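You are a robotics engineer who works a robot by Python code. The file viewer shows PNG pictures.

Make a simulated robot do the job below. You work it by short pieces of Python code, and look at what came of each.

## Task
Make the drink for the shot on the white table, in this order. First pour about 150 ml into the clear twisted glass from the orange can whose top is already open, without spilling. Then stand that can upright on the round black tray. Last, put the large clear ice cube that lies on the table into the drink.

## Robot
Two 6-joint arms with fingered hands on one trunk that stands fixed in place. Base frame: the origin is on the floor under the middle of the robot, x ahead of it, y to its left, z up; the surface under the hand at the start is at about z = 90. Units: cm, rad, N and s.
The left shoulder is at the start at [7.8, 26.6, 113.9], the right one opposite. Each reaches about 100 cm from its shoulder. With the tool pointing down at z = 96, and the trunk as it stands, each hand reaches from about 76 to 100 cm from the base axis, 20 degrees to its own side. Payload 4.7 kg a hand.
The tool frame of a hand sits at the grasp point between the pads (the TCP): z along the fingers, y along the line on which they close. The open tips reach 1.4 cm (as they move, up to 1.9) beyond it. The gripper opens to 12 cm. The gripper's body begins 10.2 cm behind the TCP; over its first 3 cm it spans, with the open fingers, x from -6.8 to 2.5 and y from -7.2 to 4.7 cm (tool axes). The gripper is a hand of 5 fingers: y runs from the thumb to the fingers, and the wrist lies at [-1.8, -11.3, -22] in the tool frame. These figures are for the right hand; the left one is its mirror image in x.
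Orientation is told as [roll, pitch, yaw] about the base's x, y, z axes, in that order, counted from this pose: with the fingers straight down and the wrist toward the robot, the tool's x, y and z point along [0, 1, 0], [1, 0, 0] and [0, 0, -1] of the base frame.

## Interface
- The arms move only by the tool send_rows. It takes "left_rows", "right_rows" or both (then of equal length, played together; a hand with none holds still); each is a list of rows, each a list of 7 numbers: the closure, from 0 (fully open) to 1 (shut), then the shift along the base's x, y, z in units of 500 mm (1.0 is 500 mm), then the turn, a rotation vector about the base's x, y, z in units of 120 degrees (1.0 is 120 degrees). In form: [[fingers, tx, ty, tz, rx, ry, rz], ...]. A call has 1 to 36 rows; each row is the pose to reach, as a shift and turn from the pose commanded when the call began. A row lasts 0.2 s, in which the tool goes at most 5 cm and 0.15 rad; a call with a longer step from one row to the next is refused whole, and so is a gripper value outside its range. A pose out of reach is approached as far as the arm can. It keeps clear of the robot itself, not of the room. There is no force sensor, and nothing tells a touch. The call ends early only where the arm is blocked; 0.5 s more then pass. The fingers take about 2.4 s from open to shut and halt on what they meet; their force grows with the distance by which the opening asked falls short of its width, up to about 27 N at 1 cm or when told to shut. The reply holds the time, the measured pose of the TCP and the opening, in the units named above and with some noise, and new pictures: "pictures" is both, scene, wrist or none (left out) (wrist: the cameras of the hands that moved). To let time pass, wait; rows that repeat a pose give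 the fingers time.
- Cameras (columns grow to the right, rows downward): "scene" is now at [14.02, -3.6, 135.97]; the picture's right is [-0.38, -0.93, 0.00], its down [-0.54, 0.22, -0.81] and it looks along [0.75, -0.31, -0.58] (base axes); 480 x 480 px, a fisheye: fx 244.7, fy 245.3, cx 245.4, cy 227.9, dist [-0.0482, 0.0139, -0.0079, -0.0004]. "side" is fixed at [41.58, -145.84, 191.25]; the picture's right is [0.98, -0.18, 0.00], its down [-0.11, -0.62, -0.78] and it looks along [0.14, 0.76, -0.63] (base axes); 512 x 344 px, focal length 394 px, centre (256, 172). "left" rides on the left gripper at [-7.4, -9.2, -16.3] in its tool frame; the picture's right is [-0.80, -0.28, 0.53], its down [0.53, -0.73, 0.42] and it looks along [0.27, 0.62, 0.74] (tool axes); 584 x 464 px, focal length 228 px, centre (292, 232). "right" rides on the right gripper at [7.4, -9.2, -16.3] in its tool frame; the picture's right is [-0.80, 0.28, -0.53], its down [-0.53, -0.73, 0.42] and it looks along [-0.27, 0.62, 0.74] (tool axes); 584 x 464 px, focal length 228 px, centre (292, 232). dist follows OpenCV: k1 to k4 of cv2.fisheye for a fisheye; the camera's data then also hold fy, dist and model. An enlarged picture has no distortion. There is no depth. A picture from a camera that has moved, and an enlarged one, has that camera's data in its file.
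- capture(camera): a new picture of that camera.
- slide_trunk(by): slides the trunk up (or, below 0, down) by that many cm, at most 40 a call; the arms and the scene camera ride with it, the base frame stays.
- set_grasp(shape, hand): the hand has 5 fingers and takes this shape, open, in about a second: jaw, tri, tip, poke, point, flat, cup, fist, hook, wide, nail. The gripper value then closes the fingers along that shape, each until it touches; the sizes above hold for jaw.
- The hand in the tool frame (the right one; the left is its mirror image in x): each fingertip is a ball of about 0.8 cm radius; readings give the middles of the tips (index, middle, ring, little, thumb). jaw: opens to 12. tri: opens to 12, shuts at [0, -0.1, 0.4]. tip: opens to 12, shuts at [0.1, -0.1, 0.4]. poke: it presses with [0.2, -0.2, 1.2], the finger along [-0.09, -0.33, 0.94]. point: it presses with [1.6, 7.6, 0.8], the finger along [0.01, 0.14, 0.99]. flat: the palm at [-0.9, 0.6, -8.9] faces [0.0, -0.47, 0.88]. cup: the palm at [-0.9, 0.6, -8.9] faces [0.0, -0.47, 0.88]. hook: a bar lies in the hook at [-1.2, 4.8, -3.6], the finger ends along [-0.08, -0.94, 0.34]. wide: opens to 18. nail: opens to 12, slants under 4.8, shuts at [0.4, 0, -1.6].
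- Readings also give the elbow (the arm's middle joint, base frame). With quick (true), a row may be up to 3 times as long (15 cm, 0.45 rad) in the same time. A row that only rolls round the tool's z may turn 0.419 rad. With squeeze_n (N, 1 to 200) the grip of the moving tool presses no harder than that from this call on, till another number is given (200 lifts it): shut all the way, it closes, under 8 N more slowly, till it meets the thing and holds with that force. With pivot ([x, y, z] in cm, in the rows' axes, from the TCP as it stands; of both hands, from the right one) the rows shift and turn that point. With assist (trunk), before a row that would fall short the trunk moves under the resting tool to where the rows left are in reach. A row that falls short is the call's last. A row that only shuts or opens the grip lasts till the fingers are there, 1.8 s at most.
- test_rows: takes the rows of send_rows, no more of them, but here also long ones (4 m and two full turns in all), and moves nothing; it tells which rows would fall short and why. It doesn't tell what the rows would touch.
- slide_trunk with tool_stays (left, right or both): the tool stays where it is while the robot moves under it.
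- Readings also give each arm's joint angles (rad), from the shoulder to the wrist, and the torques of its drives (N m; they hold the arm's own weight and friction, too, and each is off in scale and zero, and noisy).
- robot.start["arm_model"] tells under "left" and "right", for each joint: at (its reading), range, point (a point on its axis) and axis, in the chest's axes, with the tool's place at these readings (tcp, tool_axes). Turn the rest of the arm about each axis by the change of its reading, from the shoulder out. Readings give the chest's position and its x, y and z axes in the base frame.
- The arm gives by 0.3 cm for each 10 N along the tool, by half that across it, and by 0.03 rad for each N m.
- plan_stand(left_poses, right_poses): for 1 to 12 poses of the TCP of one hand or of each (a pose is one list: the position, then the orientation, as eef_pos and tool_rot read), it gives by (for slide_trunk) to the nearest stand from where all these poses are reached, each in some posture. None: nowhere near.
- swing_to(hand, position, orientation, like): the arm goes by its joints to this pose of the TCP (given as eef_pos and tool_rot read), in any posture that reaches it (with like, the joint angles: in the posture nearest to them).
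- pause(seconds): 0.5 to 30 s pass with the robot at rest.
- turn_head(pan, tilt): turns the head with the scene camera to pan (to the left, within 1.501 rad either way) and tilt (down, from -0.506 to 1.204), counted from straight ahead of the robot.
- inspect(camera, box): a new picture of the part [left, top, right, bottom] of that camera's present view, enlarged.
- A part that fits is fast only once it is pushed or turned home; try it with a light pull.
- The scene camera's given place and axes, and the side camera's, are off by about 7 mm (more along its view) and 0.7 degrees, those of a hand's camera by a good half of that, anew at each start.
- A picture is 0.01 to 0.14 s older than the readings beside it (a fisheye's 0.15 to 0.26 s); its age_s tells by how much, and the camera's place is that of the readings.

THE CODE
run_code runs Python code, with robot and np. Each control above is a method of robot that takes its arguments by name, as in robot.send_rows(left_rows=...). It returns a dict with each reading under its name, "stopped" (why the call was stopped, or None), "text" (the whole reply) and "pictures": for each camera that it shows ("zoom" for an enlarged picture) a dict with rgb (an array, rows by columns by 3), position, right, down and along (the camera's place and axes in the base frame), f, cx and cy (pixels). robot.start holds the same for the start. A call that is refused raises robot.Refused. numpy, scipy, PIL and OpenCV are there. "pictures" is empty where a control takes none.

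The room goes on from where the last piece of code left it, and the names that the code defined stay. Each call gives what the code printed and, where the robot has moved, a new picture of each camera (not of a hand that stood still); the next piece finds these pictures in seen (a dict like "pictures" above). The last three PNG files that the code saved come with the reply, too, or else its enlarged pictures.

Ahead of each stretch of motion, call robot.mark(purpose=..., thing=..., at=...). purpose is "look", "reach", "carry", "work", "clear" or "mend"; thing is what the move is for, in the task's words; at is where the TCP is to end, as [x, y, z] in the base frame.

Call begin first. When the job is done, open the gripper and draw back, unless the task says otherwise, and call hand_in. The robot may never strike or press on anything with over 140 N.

Request:
begin()

```text
The code runs in /workdir/runs/start0.
time_s: 0.0
left_eef_pos: [44.67, 40.58, 122.48]
left_tool_rot: [0.0, 0.001, 0.0]
left_width: 11.97
left_shape: jaw
left_fingertips: [[-0.68, 6.73, 0.34], [1.26, 6.84, 0.53], [3.28, 6.91, -0.04], [5.04, 6.74, -2.19], [0.01, -6.87, 0.27]]
left_joint angles: [0.375, 2.388, 0.0, 2.14, 2.103, -0.934, 0.618]
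left_joint torques: [8.03, 15.72, -0.68, -7.05, -0.91, 0.84, -0.15]
left_elbow: [3.04, 56.02, 144.59]
right_eef_pos: [39.3, -41.35, 122.56]
right_tool_rot: [0.001, 0.002, 0.0]
right_width: 11.96
right_shape: jaw
right_fingertips: [[0.72, 6.8, 0.38], [-1.2, 6.81, 0.54], [-3.31, 6.91, 0.0], [-5.05, 6.76, -2.18], [0.02, -6.92, 0.25]]
right_joint angles: [0.887, 1.887, 0.0, 2.25, -1.237, 1.578, -2.253]
right_joint torques: [7.36, 16.38, 0.04, -6.13, -0.83, -1.3, 0.03]
right_elbow: [10.35, -66.36, 129.99]
trunk travel left (down, up): [-61.4, 32.6]
chest position: [0.17, 0.0, 113.67]
chest axes: [[1.0, -0.0002, -0.0019], [0.0002, 1.0, 0.0003], [0.0019, -0.0003, 1.0]]
head pan, tilt: [-0.386, 0.616]
at 0 s; pictures: scene, right, left, side
```

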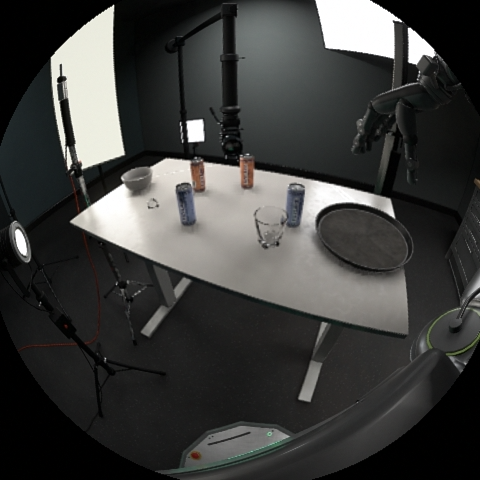

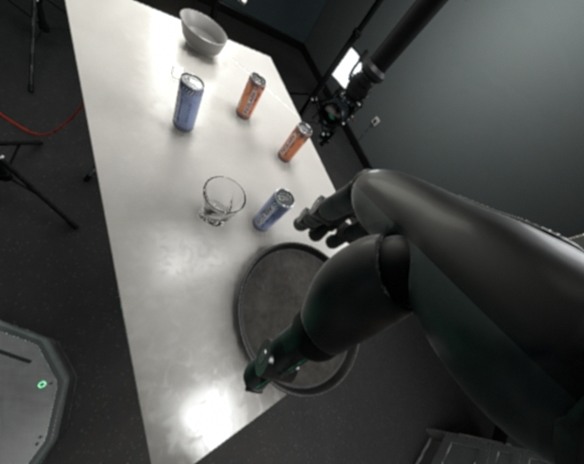

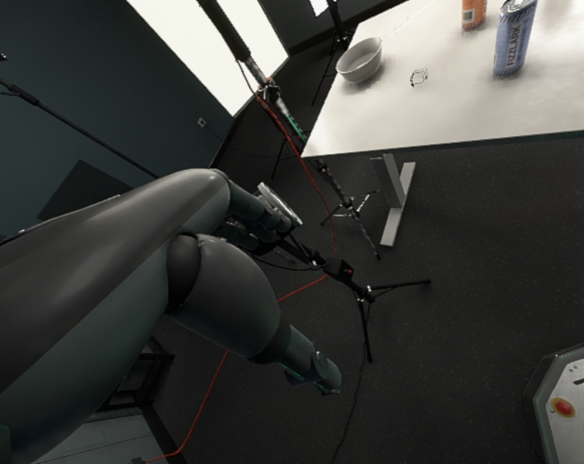

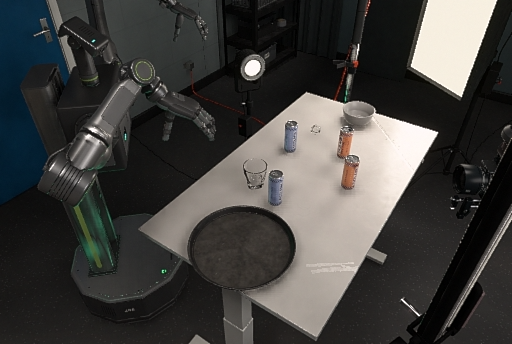

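```python
import numpy as np, json
from PIL import Image
S=robot.start
print({k:v for k,v in S.items() if k not in('pictures','text')})
for k,v in S['pictures'].items():
    print(k,{a:b for a,b in v.items() if a!='rgb'})
z1=robot.inspect(camera='side',box=[320,115,380,195])
z2=robot.inspect(camera='scene',box=[170,140,270,230])
z3=robot.inspect(camera='right',box=[220,60,330,170])
print({a:b for a,b in z2['pictures']['zoom'].items() if a!='rgb'}, z2['pictures']['zoom']['rgb'].shape)
```

```text
{'stopped': None, 'time_s': 0.0, 'left_eef_pos': [44.67, 40.58, 122.48], 'left_tool_rot': [0.0, 0.001, 0.0], 'left_width': 11.97, 'left_shape': 'jaw', 'left_fingertips': [[-0.68, 6.73, 0.34], [1.26, 6.84, 0.53], [3.28, 6.91, -0.04], [5.04, 6.74, -2.19], [0.01, -6.87, 0.27]], 'left_joint angles': [0.375, 2.388, 0.0, 2.14, 2.103, -0.934, 0.618], 'left_joint torques': [8.03, 15.72, -0.68, -7.05, -0.91, 0.84, -0.15], 'left_elbow': [3.04, 56.02, 144.59], 'right_eef_pos': [39.3, -41.35, 122.56], 'right_tool_rot': [0.001, 0.002, 0.0], 'right_width': 11.96, 'right_shape': 'jaw', 'right_fingertips': [[0.72, 6.8, 0.38], [-1.2, 6.81, 0.54], [-3.31, 6.91, 0.0], [-5.05, 6.76, -2.18], [0.02, -6.92, 0.25]], 'right_joint angles': [0.887, 1.887, 0.0, 2.25, -1.237, 1.578, -2.253], 'right_joint torques': [7.36, 16.38, 0.04, -6.13, -0.83, -1.3, 0.03], 'right_elbow': [10.35, -66.36, 129.99], 'trunk travel left (down, up)': [-61.4, 32.6], 'chest position': [0.17, 0.0, 113.67], 'chest axes': [[1.0, -0.0002, -0.0019], [0.0002, 1.0, 0.0003], [0.0019, -0.0003, 1.0]], 'head pan, tilt': [-0.386, 0.616], 'arm_model': {'left': {'at': [0.37594, 2.38726, 0.0, 2.13995, 2.10382, -0.9341, 0.61802], 'range': [[-1.15192, 2.96706], [-0.40143, 2.56563], [0.0, 0.0], [0.03491, 2.51327], [-2.86234, 2.86234], [-2.00713,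 2.00713], [-3.00197, 3.00197]], 'point': [[6.79, 19.16, 0.04], [7.61, 26.67, 0.19], [5.27, 35.57, 9.09], [2.82, 56.0, 31.01], [13.14, 52.85, 32.71], [32.68, 42.52, 30.99], [36.01, 42.51, 26.61]], 'axis': [[0.0005, -0.9554, -0.2952], [0.9295, -0.1084, 0.3524], [0.0, 0.0, 0.0], [0.3204, 0.7106, -0.6264], [-0.8814, 0.4659, 0.0778], [-0.4618, -0.8151, -0.3497], [-0.604, 0.0002, 0.797]], 'slides': [False, False, False, False, False, False, False], 'tcp': [44.09, 40.73, 8.99], 'tool_axes': [[0.0, 1.0, -0.0002], [1.0, 0.0, 0.0028], [0.0028, -0.0002, -1.0]]}, 'right': {'at': [0.8875, 1.886, 0.0, 2.24973, -1.23779, 1.5783, -2.2527], 'range': [[-1.15192, 2.96706], [-0.40143, 2.56563], [0.0, 0.0], [0.03491, 2.51327], [-2.86234, 2.86234], [-2.00713, 2.00713], [-3.00197, 3.00197]], 'point': [[6.79, -19.09, 0.05], [8.52, -26.41, 0.84], [8.36, -38.6, 4.75], [10.03, -66.32, 16.26], [16.48, -60.16, 22.57], [27.52, -42.94, 31.12], [30.84, -42.94, 26.74]], 'axis': [[-0.0006, -0.9553, 0.2958], [-0.63, -0.2294, -0.742], [0.0, 0.0, 0.0], [-0.7765, 0.2012, 0.5971], [0.498, 0.7765, 0.386], [-0.6187, 0.6301, -0.4693], [0.6039, -0.0007, -0.7971]], 'slides': [False, False, False, False, False, False, False], 'tcp': [38.92, -41.17, 9.12], 'tool_axes': [[0.0002, 1.0, -0.0007], [1.0, -0.0002, 0.0026], [0.0026, -0.0007, -1.0]]}}}
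scene {'position': array([ 14.02,  -3.6 , 135.97]), 'right': array([-3.760e-01, -9.266e-01,  4.000e-04]), 'down': array([-0.5375,  0.2177, -0.8147]), 'along': array([ 0.7548, -0.3066, -0.5799]), 'f': 244.7, 'cx': 245.4, 'cy': 227.9, 'fy': 245.3, 'dist': array([-0.0482,  0.0139, -0.0079, -0.0004]), 'model': 'fisheye', 'age_s': 0.184}
right {'position': array([ 30.02, -33.99, 139.  ]), 'right': array([ 0.2807, -0.8038,  0.5245]), 'down': array([-0.7335, -0.5322, -0.4228]), 'along': array([ 0.619, -0.266, -0.739]), 'f': 227.6, 'cx': 292.0, 'cy': 232.0, 'age_s': 0.048}
left {'position': array([ 35.42,  33.16, 138.67]), 'right': array([-0.2804, -0.8035, -0.5251]), 'down': array([-0.7328,  0.5325, -0.4236]), 'along': array([ 0.62  ,  0.2661, -0.7382]), 'f': 227.6, 'cx': 292.0, 'cy': 232.0, 'age_s': 0.037}
side {'position': array([  41.58, -145.84,  191.25]), 'right': array([ 0.9842, -0.1772,  0.    ]), 'down': array([-0.1119, -0.6217, -0.7753]), 'along': array([ 0.1373,  0.763 , -0.6316]), 'f': 394.5, 'cx': 256.0, 'cy': 172.0, 'age_s': 0.079}
{'position': array([ 14.02,  -3.6 , 135.97]), 'right': array([-3.760e-01, -9.266e-01,  4.000e-04]), 'down': array([-0.5375,  0.2177, -0.8147]), 'along': array([ 0.7548, -0.3066, -0.5799]), 'f': 1082.5, 'cx': 364.9, 'cy': 447.5, 'age_s': 0.184} (480, 480, 3)
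at 0 s; pictures: 002_zoom.png, 003_zoom.png, 004_zoom.png
```

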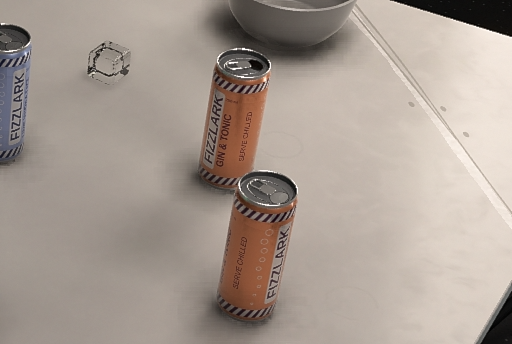

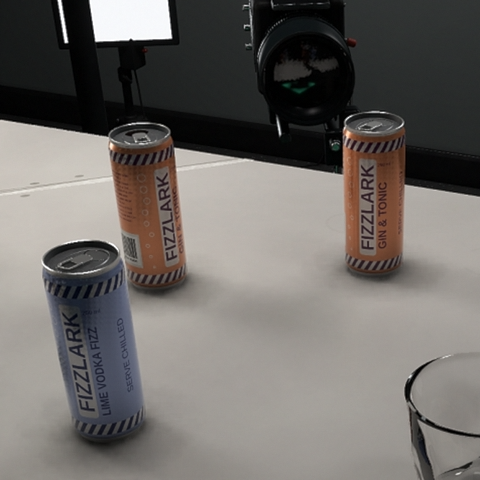

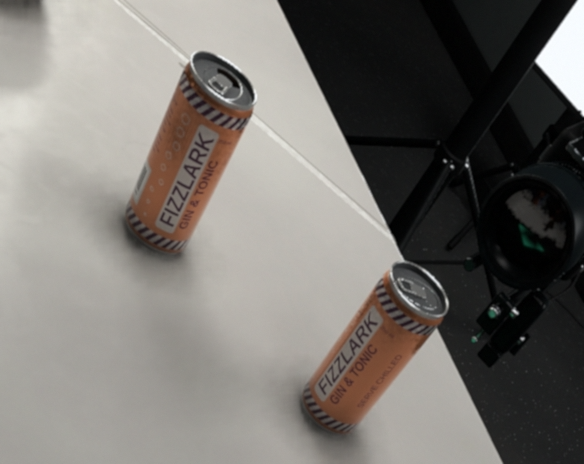

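```python
Z={}
def zoom(name,cam,box):
    r=robot.inspect(camera=cam,box=box); p=r['pictures']['zoom']; Z[name]=p
    print(name,p['rgb'].shape,p['f'],p['cx'],p['cy'])
    return p
Z['side_cans']=z1['pictures']['zoom'];Z['scene_cans']=z2['pictures']['zoom'];Z['right_cans']=z3['pictures']['zoom']
zoom('side_lid','side',[332,121,362,141])
zoom('right_lid','right',[240,68,272,94])
zoom('scene_lid','scene',[187,149,211,173])
```

```text
side_lid (344, 512, 3) 6311.6 -1200.0 828.0
right_lid (464, 584, 3) 3641.1 868.0 2648.0
scene_lid (480, 480, 3) 1790.6 597.3 752.8
at 0 s; pictures: 005_zoom.png, 006_zoom.png, 007_zoom.png
```

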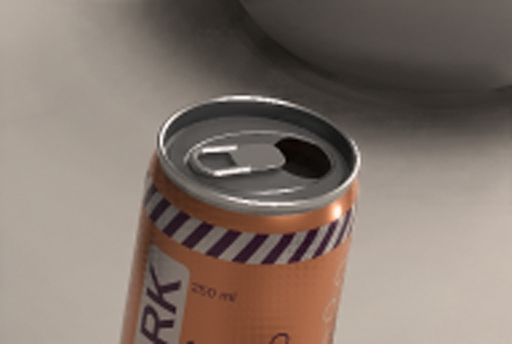

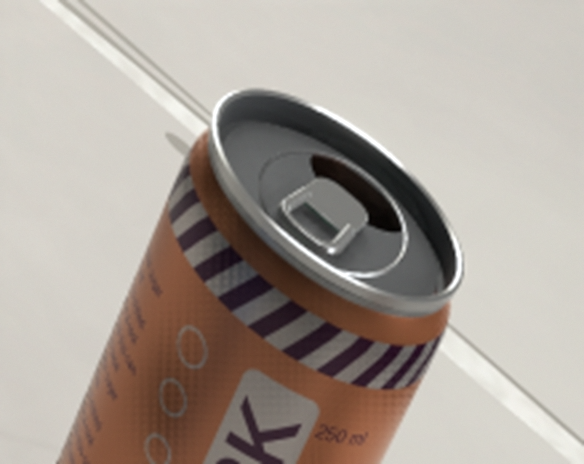

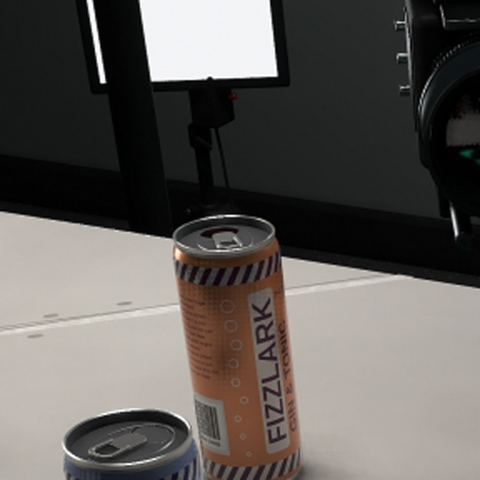

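```python
zoom('side_glass','side',[220,150,310,210])
zoom('right_glass','right',[185,160,305,255])
zoom('scene_glass','scene',[240,178,320,258])
```

```text
side_glass (344, 512, 3) 2244.1 204.8 126.5
right_glass (464, 584, 3) 1107.5 520.7 351.2
scene_glass (480, 480, 3) 1395.3 31.0 300.2
at 0 s; pictures: 008_zoom.png, 009_zoom.png, 010_zoom.png
```

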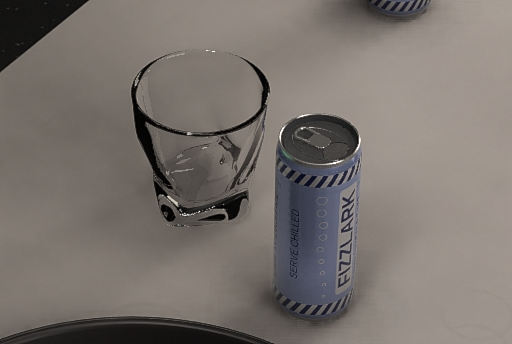

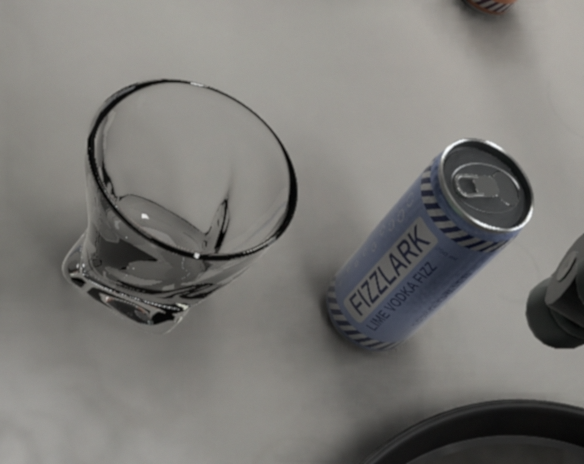

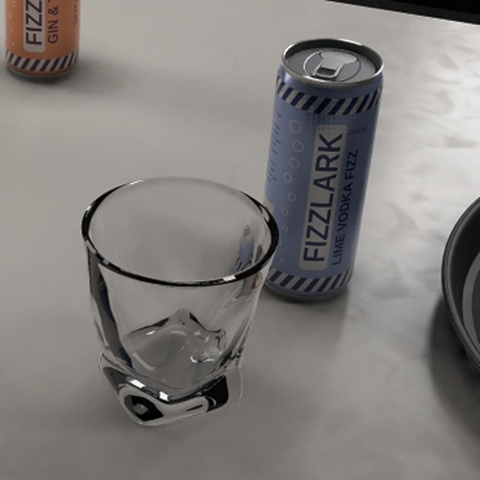

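```python
zoom('side_ice','side',[295,115,340,145])
zoom('left_ice','left',[395,55,445,95])
zoom('scene_ice','scene',[135,185,171,221])
```

```text
side_ice (344, 512, 3) 4488.3 -443.7 649.9
left_ice (464, 584, 3) 2639.8 -1192.8 2053.2
scene_ice (480, 480, 3) 1790.6 966.8 438.3
at 0 s; pictures: 011_zoom.png, 012_zoom.png, 013_zoom.png
```

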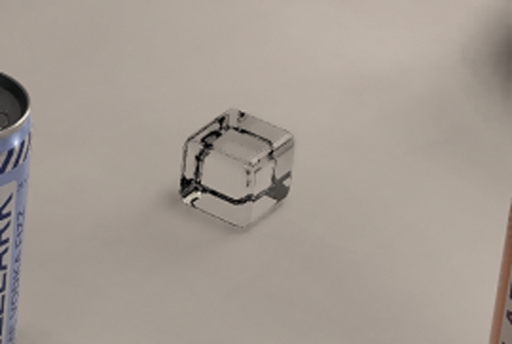

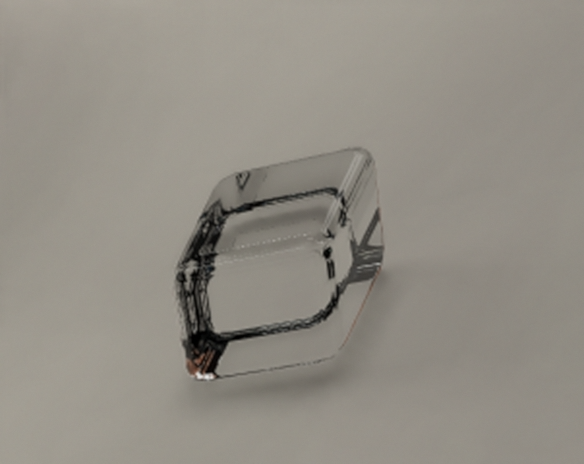

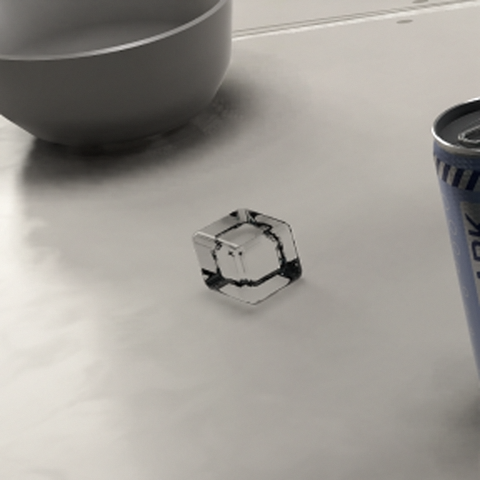

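```python
import cv2
from scipy.spatial.transform import Rotation as Rot
from scipy.optimize import least_squares
def ray(p,uv):
    if p.get('model')=='fisheye':
        K=np.array([[p['f'],0,p['cx']],[0,p['fy'],p['cy']],[0,0,1]])
        x,y=cv2.fisheye.undistortPoints(np.array([[uv]],float),K,np.array(p['dist'],float))[0,0]
    else:
        x=(uv[0]-p['cx'])/p['f']; y=(uv[1]-p['cy'])/p['f']
    d=x*np.array(p['right'])+y*np.array(p['down'])+np.array(p['along'])
    return np.array(p['position'],float), d/np.linalg.norm(d)
def proj(p,X):
    X=np.atleast_2d(X)-np.array(p['position'])
    c=np.stack([X@p['right'],X@p['down'],X@p['along']],1)
    if p.get('model')=='fisheye':
        r=np.hypot(c[:,0],c[:,1]);th=np.arctan2(r,c[:,2]);k=p['dist']
        td=th*(1+k[0]*th**2+k[1]*th**4+k[2]*th**6+k[3]*th**8)
        return np.stack([p['cx']+p['f']*td*c[:,0]/r,p['cy']+p['fy']*td*c[:,1]/r],1)
    return np.stack([p['cx']+p['f']*c[:,0]/c[:,2],p['cy']+p['f']*c[:,1]/c[:,2]],1)
def tri(obs):
    A=np.zeros((3,3));b=np.zeros(3);rs=[]
    for p,uv in obs:
        p=Z[p] if isinstance(p,str) else p
        o,d=ray(p,uv);M=np.eye(3)-np.outer(d,d);A+=M;b+=M@o;rs.append((o,M))
    X=np.linalg.solve(A,b)
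    return X.round(2),[round(float(np.linalg.norm(M@(X-o))),2) for o,M in rs]
def onz(p,uv,z):
    p=Z[p] if isinstance(p,str) else p
    o,d=ray(p,uv);return o+d*(z-o[2])/d[2]
print('open',tri([('side_lid',(259,151)),('right_lid',(338,196)),('scene_lid',(224.5,235))]))
print('B2',tri([('side_glass',(320,139.5)),('right_glass',(487,184.5)),('scene_glass',(332.5,63))]))
print('glass',tri([('side_glass',(201,92.5)),('right_glass',(192.5,169.5)),('scene_glass',(180,231.5))]))
print('ice',tri([('side_ice',(238,168)),('left_ice',(280,264)),('scene_ice',(247,256))]))
print('closed',tri([('side_cans',(268,188)),('right_cans',(420,291)),('scene_cans',(374,123))]))
zoom('left_cans','left',[440,0,560,95])
zoom('right_b1','right',[150,45,230,140])
zoom('side_b1','side',[265,110,325,160])
```

```text
open (array([101.87, -19.8 , 104.18]), [0.51, 0.7, 1.2])
B2 (array([ 67.51, -42.29, 103.96]), [0.42, 0.66, 1.03])
glass (array([ 62.06, -31.16,  99.77]), [0.43, 0.66, 1.01])
ice (array([95.6 , -0.43, 92.68]), [0.62, 0.56, 1.11])
closed (array([ 96.97, -38.75, 104.18]), [0.43, 0.86, 1.28])
left_cans (464, 584, 3) 1107.5 -720.3 1129.1
right_b1 (464, 584, 3) 1111.5 790.2 913.3
side_b1 (344, 512, 3) 2714.0 -12.3 426.6
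at 0 s; pictures: 014_zoom.png, 015_zoom.png, 016_zoom.png
```

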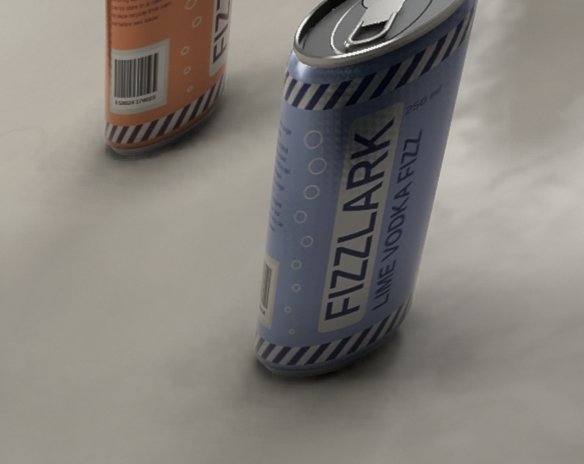

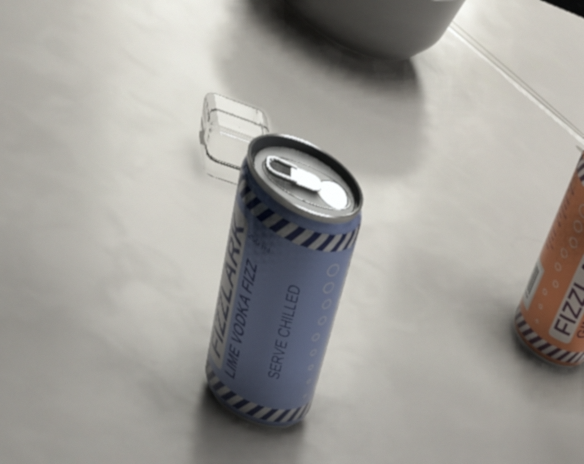

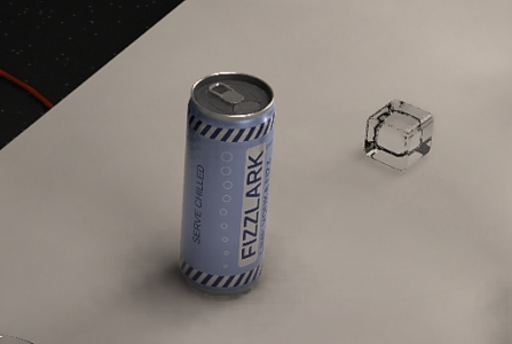

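```python
zoom('side_tray','side',[130,170,340,344])
zoom('scene_tray','scene',[300,180,430,310])
zoom('scene_all','scene',[100,90,330,320])
print('B1',tri([('side_b1',(232.5,94)),('right_b1',(305,175)),('scene_cans',(82,259))]))
```

```text
side_tray (344, 512, 3) 779.9 297.5 4.0
scene_tray (480, 480, 3) 588.3 -134.2 179.7
scene_all (480, 480, 3) 387.2 317.0 298.8
B1 (array([ 80.92, -11.24, 104.02]), [0.47, 0.5, 0.97])
at 0 s; pictures: 017_zoom.png, 018_zoom.png, 019_zoom.png
```

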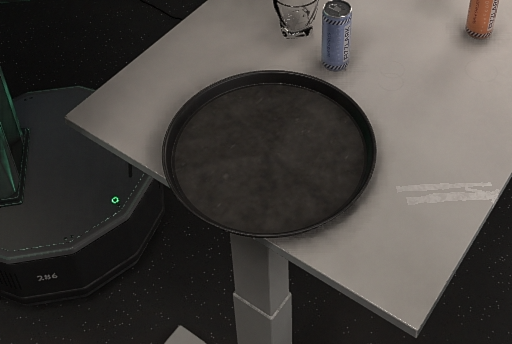

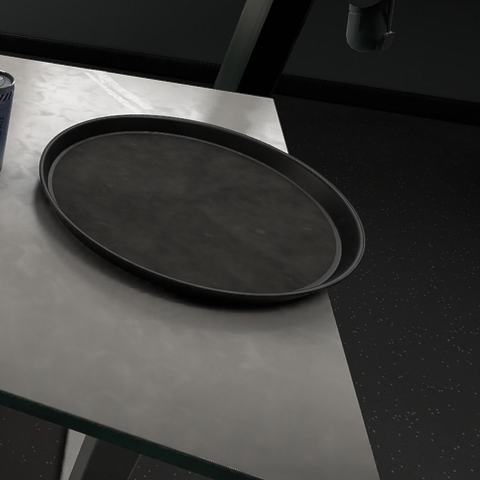

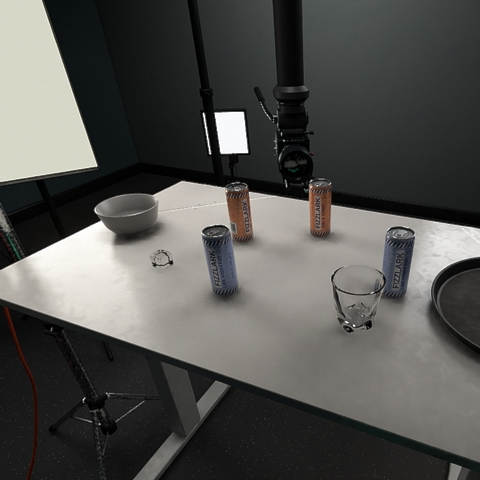

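```python
from PIL import ImageDraw
def sheet(names,fn,cols=3,w=400):
    ims=[]
    for n in names:
        im=Image.fromarray(Z[n]['rgb']).convert('RGB'); d=ImageDraw.Draw(im)
        W,H=im.size
        for x in range(0,W,50):
            d.line([(x,0),(x,6)],fill=(255,255,0));d.text((x+1,6),str(x),fill=(255,255,0))
        for y in range(50,H,50):
            d.line([(0,y),(6,y)],fill=(255,255,0));d.text((7,y-4),str(y),fill=(255,255,0))
        d.text((W//2,H-14),n,fill=(0,255,255))
        ims.append(im)
    rows=(len(ims)+cols-1)//cols
    out=Image.new('RGB',(600*cols,500*rows))
    for i,im in enumerate(ims): out.paste(im,(600*(i%cols),500*(i//cols)))
    out.save(fn)
zoom('side_nl','side',[276,72,336,112]);zoom('left_nl','left',[271,130,331,178]);zoom('scene_nl','scene',[50,200,100,250])
zoom('side_nr','side',[120,209,180,249]);zoom('scene_nr','scene',[378,305,428,355]);zoom('side_fl','side',[400,112,460,152])
zoom('scene_fl','scene',[140,135,190,185]);zoom('side_fr','side',[286,304,346,344]);zoom('scene_fr','scene',[367,175,417,225])
sheet(['side_nl','left_nl'],'a.png',2)
sheet(['scene_nl','side_nr','scene_nr','side_fl'],'b.png',2)
sheet(['scene_fl','side_fr','scene_fr'],'c.png',2)
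```

```text
side_nl (344, 512, 3) 3366.2 -170.7 854.7
left_nl (464, 584, 3) 2199.8 205.0 986.0
scene_nl (480, 480, 3) 1215.7 1318.9 259.5
side_nr (344, 512, 3) 3366.2 1160.5 -314.4
scene_nr (480, 480, 3) 972.3 -623.6 -324.1
side_fl (344, 512, 3) 3366.2 -1228.8 513.3
scene_fl (480, 480, 3) 1790.6 892.3 790.8
side_fr (344, 512, 3) 3366.2 -256.0 -1123.7
scene_fr (480, 480, 3) 1395.3 -767.8 440.4
at 0 s; pictures: a.png, b.png, c.png
```

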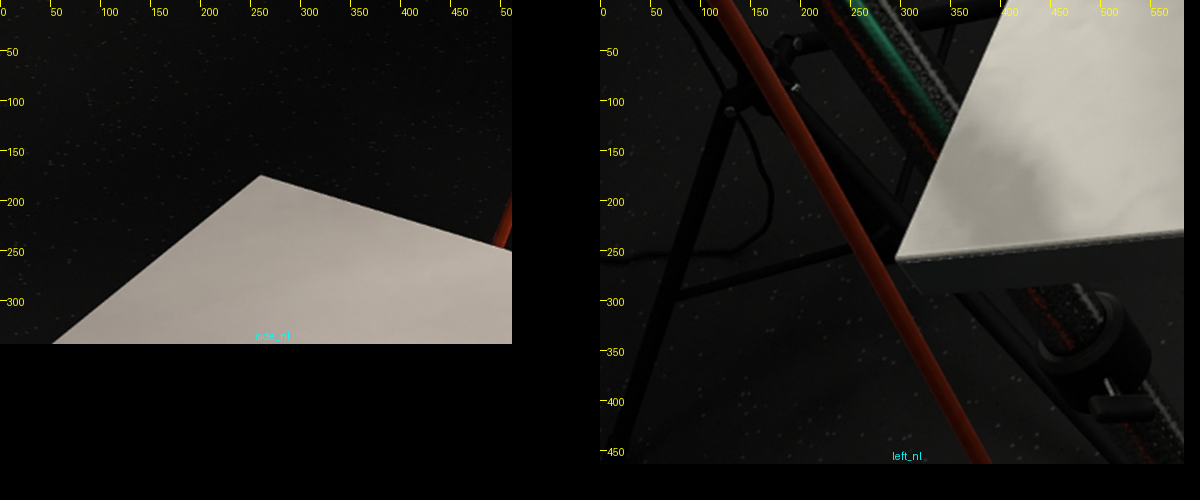

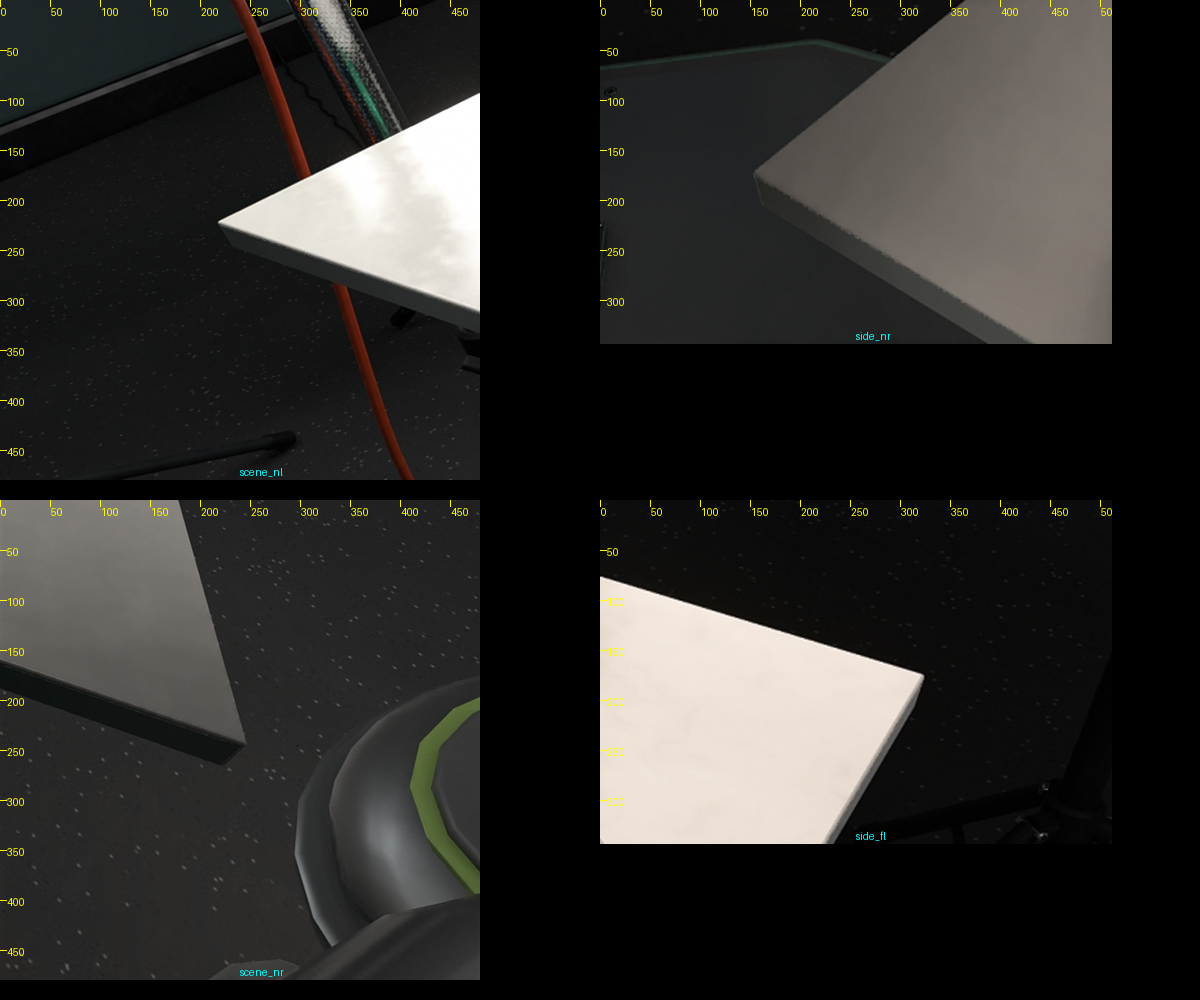

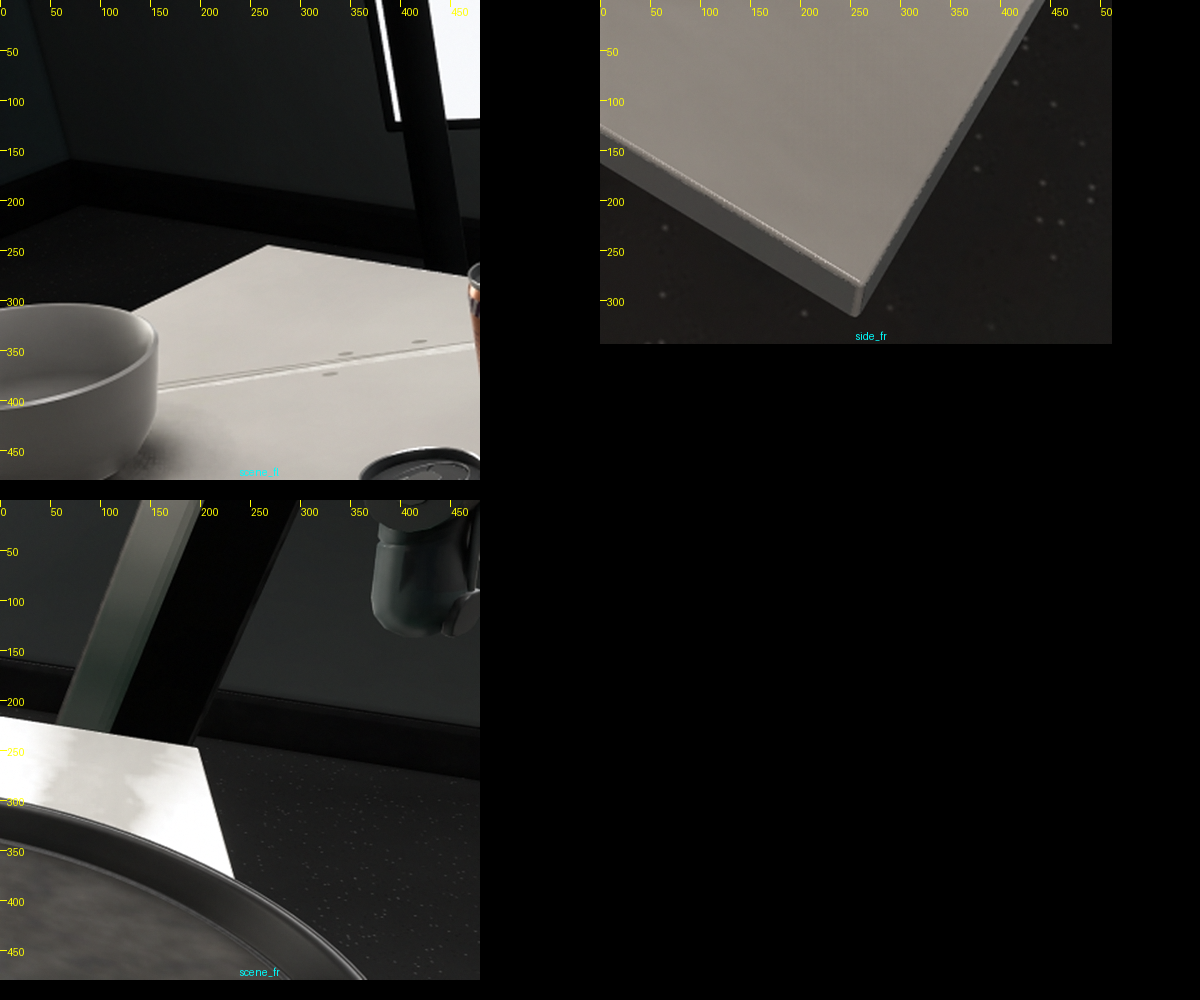

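```python
def gam(n,g=0.5):
    q=dict(Z[n]);q['rgb']=(255*(Z[n]['rgb']/255.)**g).astype(np.uint8);Z[n+'_g']=q;return n+'_g'
R0=np.array([[0,1,0],[1,0,0],[0,0,-1.]]).T
def toolR(rpy): return Rot.from_euler('xyz',rpy).as_matrix()@R0
def tips(r,h): return np.array(r[h+'_eef_pos'])+np.array(r[h+'_fingertips'])@toolR(r[h+'_tool_rot']).T
zoom('side_rh','side',[140,85,230,150]);zoom('scene_rh','scene',[340,95,440,195]);zoom('right_rh','right',[220,180,400,400])
for n in ['side_rh','scene_rh','right_rh']:
    m=gam(n);im=Z[m]['rgb'].copy()
    for X in tips(S,'right'):
        u=proj(Z[n],X)[0];rad=0.8*Z[n]['f']/((X-Z[n]['position'])@Z[n]['along'])
        cv2.circle(im,(int(u[0]),int(u[1])),int(rad),(255,0,0),1)
    Z[m]['rgb']=im
sheet(['side_rh_g','scene_rh_g','right_rh_g'],'a.png',2)
```

```text
side_rh (344, 512, 3) 2087.7 631.8 460.4
scene_rh (480, 480, 3) 539.2 -223.0 517.9
right_rh (464, 584, 3) 480.0 254.0 109.7
at 0 s; pictures: a.png
```

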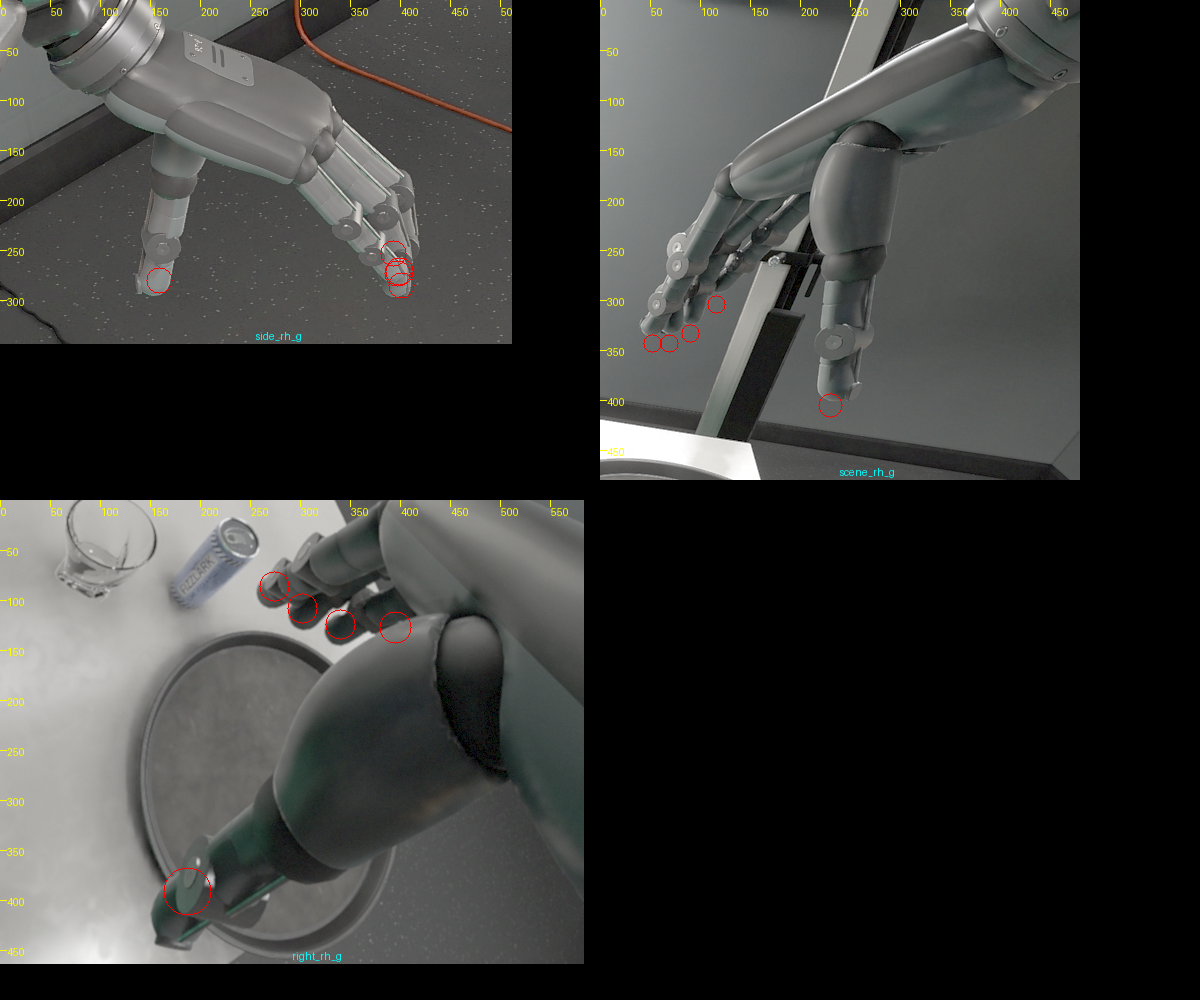

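```python
OBS={
'open':[('side_lid',(259,151)),('right_lid',(338,196)),('scene_lid',(224.5,235))],
'B2':[('side_glass',(320,139.5)),('right_glass',(487,184.5)),('scene_glass',(332.5,63))],
'B1':[('side_b1',(232.5,94)),('right_b1',(305,175)),('scene_cans',(82,259))],
'closed':[('side_cans',(268,188)),('right_cans',(420,291)),('scene_cans',(374,123))],
'glass':[('side_glass',(201,92.5)),('right_glass',(192.5,169.5)),('scene_glass',(180,231.5))],
'ice':[('side_ice',(238,168)),('left_ice',(280,264)),('scene_ice',(247,256))],
'nl':[('side_nl',(260,175)),('left_nl',(295,258)),('scene_nl',(218,222))],
'nr':[('side_nr',(154,173)),('scene_nr',(246,243))],
'fl':[('side_fl',(325,175)),('scene_fl',(268,245))],
'fr':[('side_fr',(262,285)),('scene_fr',(198,248))],
}
tp=tips(S,'right')
FIX=[(tp[4],'side_rh',(156,281),0.2),(tp[4],'scene_rh',(233,386),0.2),(tp[0],'scene_rh',(51,324),0.2),(tp[0],'right_rh',(272,92),0.2),(tp[1],'right_rh',(303,113),0.2),(tp[2],'right_rh',(339,128),0.2),(tp[2],'side_rh',(398,283),0.25)]
cams=['scene','side','right','left']
def corr(p,c):
    q=dict(p);B=np.stack([p['right'],p['down'],p['along']],1)
    q['position']=np.array(p['position'])+B@c[:3]
    B2=B@Rot.from_rotvec(c[3:]).as_matrix()
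    q['right'],q['down'],q['along']=B2.T;return q
names=list(OBS)
def resid(x):
    C=dict(zip(cams,x[:24].reshape(4,6)));P=dict(zip(names,x[24:].reshape(-1,3)));r=[]
    for c in cams:
        s=1 if c in('scene','side') else 0.55
        r+=list(C[c][:3]/(np.array([.5,.5,.8])*s))+list(C[c][3:]/(0.009*s))
    def add(X,n,uv,sig):
        p=corr(Z[n],C[n.split('_')[0]]);dep=(X-p['position'])@p['along']
        r.extend((proj(p,X)[0]-uv)*dep/p['f']/sig)
    for k in names:
        for n,uv in OBS[k]: add(P[k],n,uv,0.15 if k in('ice','glass') else 0.08)
    for X,n,uv,s in FIX: add(X,n,uv,s)
    for g in (['open','B1','B2','closed'],['nl','nr','fl','fr']):
        z=np.array([P[k][2] for k in g]);r+=list((z-z.mean())/0.03)
    return np.array(r)
x0=np.concatenate([np.zeros(24)]+[tri(OBS[k])[0] for k in names])
sol=least_squares(resid,x0)
CC=dict(zip(cams,sol.x[:24].reshape(4,6)));P=dict(zip(names,sol.x[24:].reshape(-1,3)))
np.set_printoptions(precision=3,suppress=True,linewidth=150)
print(sol.cost,np.abs(sol.fun).max());print(CC)
for k in P:print(k,P[k])
print([np.linalg.norm(P[a]-P[b]) for a,b in(('nl','nr'),('fl','fr'),('nl','fl'),('nr','fr'),('nl','fr'),('nr','fl'))])
cov=np.linalg.inv(sol.jac.T@sol.jac);print(np.sqrt(np.diag(cov))[24:].reshape(-1,3)[:6])
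```

```text
9.886749824056166 1.5013513310229303
{'scene': array([ 0.653,  0.426,  0.778, -0.014, -0.002,  0.003]), 'side': array([-0.197,  0.248,  0.099,  0.001,  0.002,  0.005]), 'right': array([ 0.032, -0.155,  0.381,  0.002,  0.001, -0.005]), 'left': array([-0.153, -0.01 ,  0.294, -0.   , -0.007,  0.003])}
open [102.068 -19.878 103.29 ]
B2 [ 67.511 -42.316 103.283]
B1 [ 81.032 -11.349 103.29 ]
closed [ 97.092 -38.819 103.289]
glass [ 62.058 -31.208  99.131]
ice [96.062 -0.371 91.687]
nl [102.866  38.207  89.967]
nr [ 18.071 -46.825  89.96 ]
fl [151.74  -10.617  89.959]
fr [ 66.917 -95.649  89.972]
[np.float64(120.08598848826998), np.float64(120.10581459906925), np.float64(69.08347297371094), np.float64(69.06327805789216), np.float64(138.5994989413713), np.float64(138.4864311547547)]
[[0.335 0.206 0.148]
 [0.177 0.145 0.147]
 [0.259 0.189 0.148]
 [0.297 0.195 0.148]
 [0.2   0.161 0.203]
 [0.364 0.269 0.228]]
at 0 s; pictures: none, as the robot has not moved
```

```python
def cz(n): return corr(Z[n],CC[n.split('_')[0]])
def circfit(pts):
    pts=np.array(pts)[:,:2];A=np.c_[2*pts,np.ones(len(pts))];s=np.linalg.lstsq(A,(pts**2).sum(1),rcond=None)[0]
    return s[:2],np.sqrt(s[2]+s[0]**2+s[1]**2)
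print('glass',circfit([onz(cz('right_glass'),u,99.13) for u in[(87,148),(165,79),(298,197),(220,260),(120,222),(260,120)]]))
print('glass',circfit([onz(cz('scene_glass'),u,99.13) for u in[(81,226),(170,177),(279,236),(190,286)]]))
print('glass',circfit([onz(cz('side_glass'),u,99.13) for u in[(131,92),(200,49),(271,92),(200,136)]]))
print('lid',circfit([onz(cz('side_lid'),u,103.29) for u in[(157,142),(245,96),(361,165),(275,208)]]))
for n,u in [('side_lid',(304,158)),('side_lid',(332,162)),('side_lid',(275,150)),('side_lid',(192,160)),('side_lid',(288,137)),('side_lid',(300,178)),('right_lid',(360,190)),('right_lid',(305,222)),('right_lid',(312,160)),('right_lid',(392,230))]:
    print(n,u,onz(cz(n),u,102.85)-P['open'])
for z in (92,92.5,93):
  print('tray',z,circfit([onz(cz('side_tray'),u,z) for u in[(163,158),(270,71),(377,150),(265,237),(190,98),(345,207)]]),circfit([onz(cz('scene_tray'),u,z) for u in[(39,168),(130,115),(366,243),(265,297),(100,248),(290,155)]]))
print('tray floor',circfit([onz(cz('scene_tray'),u,90.4) for u in[(52,180),(140,134),(335,250),(280,185)]]))
zoom('side_lid2','side',[337,124,355,136]);zoom('side_glass2','side',[228,154,284,192]);zoom('scene_glass2','scene',[247,203,293,251])
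```

```text
glass (array([ 62.14 , -31.285]), np.float64(4.6126760635265995))
glass (array([ 62.406, -31.372]), np.float64(4.637519346479574))
glass (array([ 62.107, -31.096]), np.float64(4.639427215653269))
lid (array([102.047, -19.895]), np.float64(2.5692992758654545))
side_lid (304, 158) [ 1.297  0.105 -0.44 ]
side_lid (332, 162) [ 1.928 -0.203 -0.44 ]
side_lid (275, 150) [ 0.707  0.595 -0.44 ]
side_lid (192, 160) [-1.531  0.545 -0.44 ]
side_lid (288, 137) [ 1.252  1.109 -0.44 ]
side_lid (300, 178) [ 0.863 -0.752 -0.44 ]
right_lid (360, 190) [ 1.643  0.04  -0.44 ]
right_lid (305, 222) [-0.661  0.224 -0.44 ]
right_lid (312, 160) [ 1.316  0.962 -0.44 ]
right_lid (392, 230) [ 1.267 -0.843 -0.44 ]
tray 92 (array([ 52.006, -61.323]), np.float64(17.496259128590946)) (array([ 52.292, -62.125]), np.float64(17.72281282826241))
tray 92.5 (array([ 51.952, -61.75 ]), np.float64(17.40788980376123)) (array([ 51.85 , -61.456]), np.float64(17.517556025288258))
tray 93 (array([ 51.899, -62.177]), np.float64(17.31952047893123)) (array([ 51.409, -60.787]), np.float64(17.312299222314174))
tray floor (array([ 51.844, -60.864]), np.float64(15.391508637518912))
side_lid2 (344, 512, 3) 6311.6 -1184.0 844.0
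side_glass2 (344, 512, 3) 3571.1 256.0 162.9
scene_glass2 (480, 480, 3) 1790.6 56.3 246.3
at 0 s; pictures: 032_zoom.png, 033_zoom.png, 034_zoom.png
```

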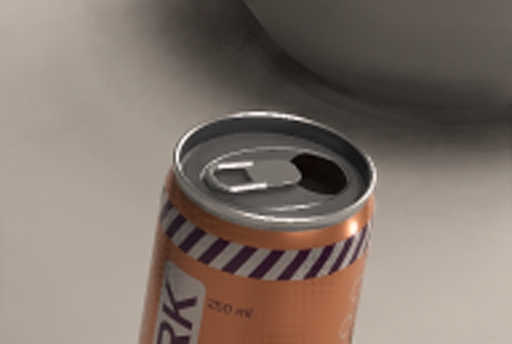

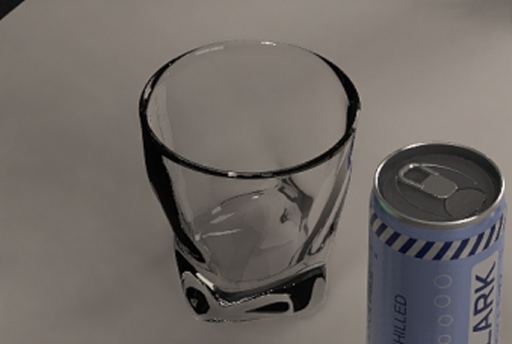

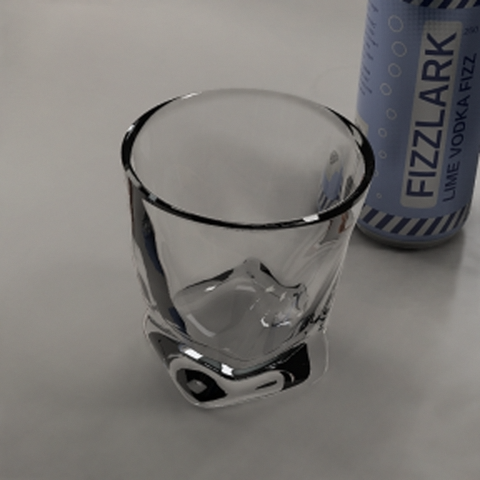

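```python
import time
AM=S['arm_model']
def fk(h,q,chest=np.array([0.17,0,113.67]),CA=np.array(S['chest axes']).T):
    m=AM[h];Rr=np.eye(3);t=np.zeros(3);pts=[];axs=[]
    for i in range(7):
        p=np.array(m['point'][i]);a=np.array(m['axis'][i])
        pts.append(Rr@p+t);axs.append(Rr@a)
        if i==2: continue
        Ri=Rot.from_rotvec(a/np.linalg.norm(a)*(q[i]-m['at'][i])).as_matrix()
        t=t+Rr@(p-Ri@p);Rr=Rr@Ri
    tcp=Rr@np.array(m['tcp'])+t;Rt=Rr@np.array(m['tool_axes']).T
    return CA@tcp+chest,CA@Rt,np.array(pts)@CA.T+chest,np.array(axs)@CA.T
IDX=[0,1,3,4,5,6]
def ik(h,pos,Rt,q0,cz_=113.67):
    rg=np.array(AM[h]['range'])[IDX];ch=np.array([0.17,0,cz_])
    def f(x):
        q=np.zeros(7);q[IDX]=x;p,Rr,_,_=fk(h,q,ch)
        return np.r_[p-pos,25*Rot.from_matrix(Rr@Rt.T).as_rotvec()]
    s=least_squares(f,np.clip(np.array(q0)[IDX],rg[:,0]+1e-3,rg[:,1]-1e-3),bounds=(rg[:,0],rg[:,1]))
    q=np.zeros(7);q[IDX]=s.x;return q,np.linalg.norm(s.fun)
qR=np.array(S['right_joint angles']);qL=np.array(S['left_joint angles'])
print(fk('right',qR)[:3])
def sideR(az,pit):
    az,pit=np.radians([az,pit]);z=np.array([np.cos(az)*np.cos(pit),np.sin(az)*np.cos(pit),-np.sin(pit)])
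    y=np.array([np.sin(az),-np.cos(az),0]);return np.stack([np.cross(y,z),y,z],1)
def rpy(Rt): return Rot.from_matrix(Rt@R0.T).as_euler('xyz')
rng=np.random.default_rng(0)
def allik(h,pos,Rt,cz_=113.67,n=14):
    rg=np.array(AM[h]['range']);out=[]
    for k in range(n):
        q,e=ik(h,pos,Rt,rng.uniform(rg[:,0],rg[:,1]),cz_)
        if e<0.05 and not any(np.abs(q-o).max()<0.02 for o in out): out.append(q)
    return out
for az,pit in [(37,0),(37,15),(50,15),(25,15)]:
    for q in allik('right',np.array([102.07,-19.88,98.5]),sideR(az,pit)):
        pts=fk('right',q)[2];print(az,pit,q,'elbow',pts[3].round(1),'wrist',pts[5].round(1))
zoom('side_arm','side',[20,30,240,230]);sheet([gam('side_arm')],'a.png',1)
```

```text
(array([ 39.072, -41.183, 122.694]), array([[ 0.   ,  1.   , -0.   ],
       [ 1.   , -0.   , -0.001],
       [-0.001, -0.   , -1.   ]]), array([[  6.956, -19.091, 113.701],
       [  8.686, -26.412, 114.485],
       [  8.521, -38.601, 118.399],
       [ 10.185, -66.319, 129.915],
       [ 16.655, -60.161, 136.208],
       [ 27.73 , -42.947, 144.724],
       [ 31.038, -42.948, 140.335]]))
37 0 [ 0.961  0.187  0.     0.866 -0.356 -0.269  2.149] elbow [ 45.4 -28.2  92.5] wrist [ 77.7 -24.1  96.7]
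37 0 [ 0.961  0.187  0.     0.866  2.787  0.27  -0.993] elbow [ 45.4 -28.2  92.5] wrist [ 77.7 -24.1  96.7]
37 15 [ 1.006  0.207  0.     0.944 -0.075 -0.584  1.737] elbow [ 46.5 -28.5  94.4] wrist [ 77.9 -23.9 102.5]
50 15 [ 1.037  0.287  0.     0.829 -2.605  0.499 -1.958] elbow [ 47.3 -31.4  96.5] wrist [ 79.4 -29.2 102.5]
50 15 [ 1.037  0.287  0.     0.829  0.536 -0.499  1.184] elbow [ 47.3 -31.4  96.5] wrist [ 79.4 -29.2 102.5]
25 15 [ 1.024  0.131  0.     0.941 -0.488 -0.711  2.088] elbow [ 46.5 -25.1  94.3] wrist [ 77.6 -18.8 102.5]
25 15 [ 1.024  0.131  0.     0.941  2.654  0.712 -1.054] elbow [ 46.5 -25.2  94.3] wrist [ 77.6 -18.8 102.5]
side_arm (344, 512, 3) 678.5 440.3 244.2
at 0 s; pictures: a.png
```

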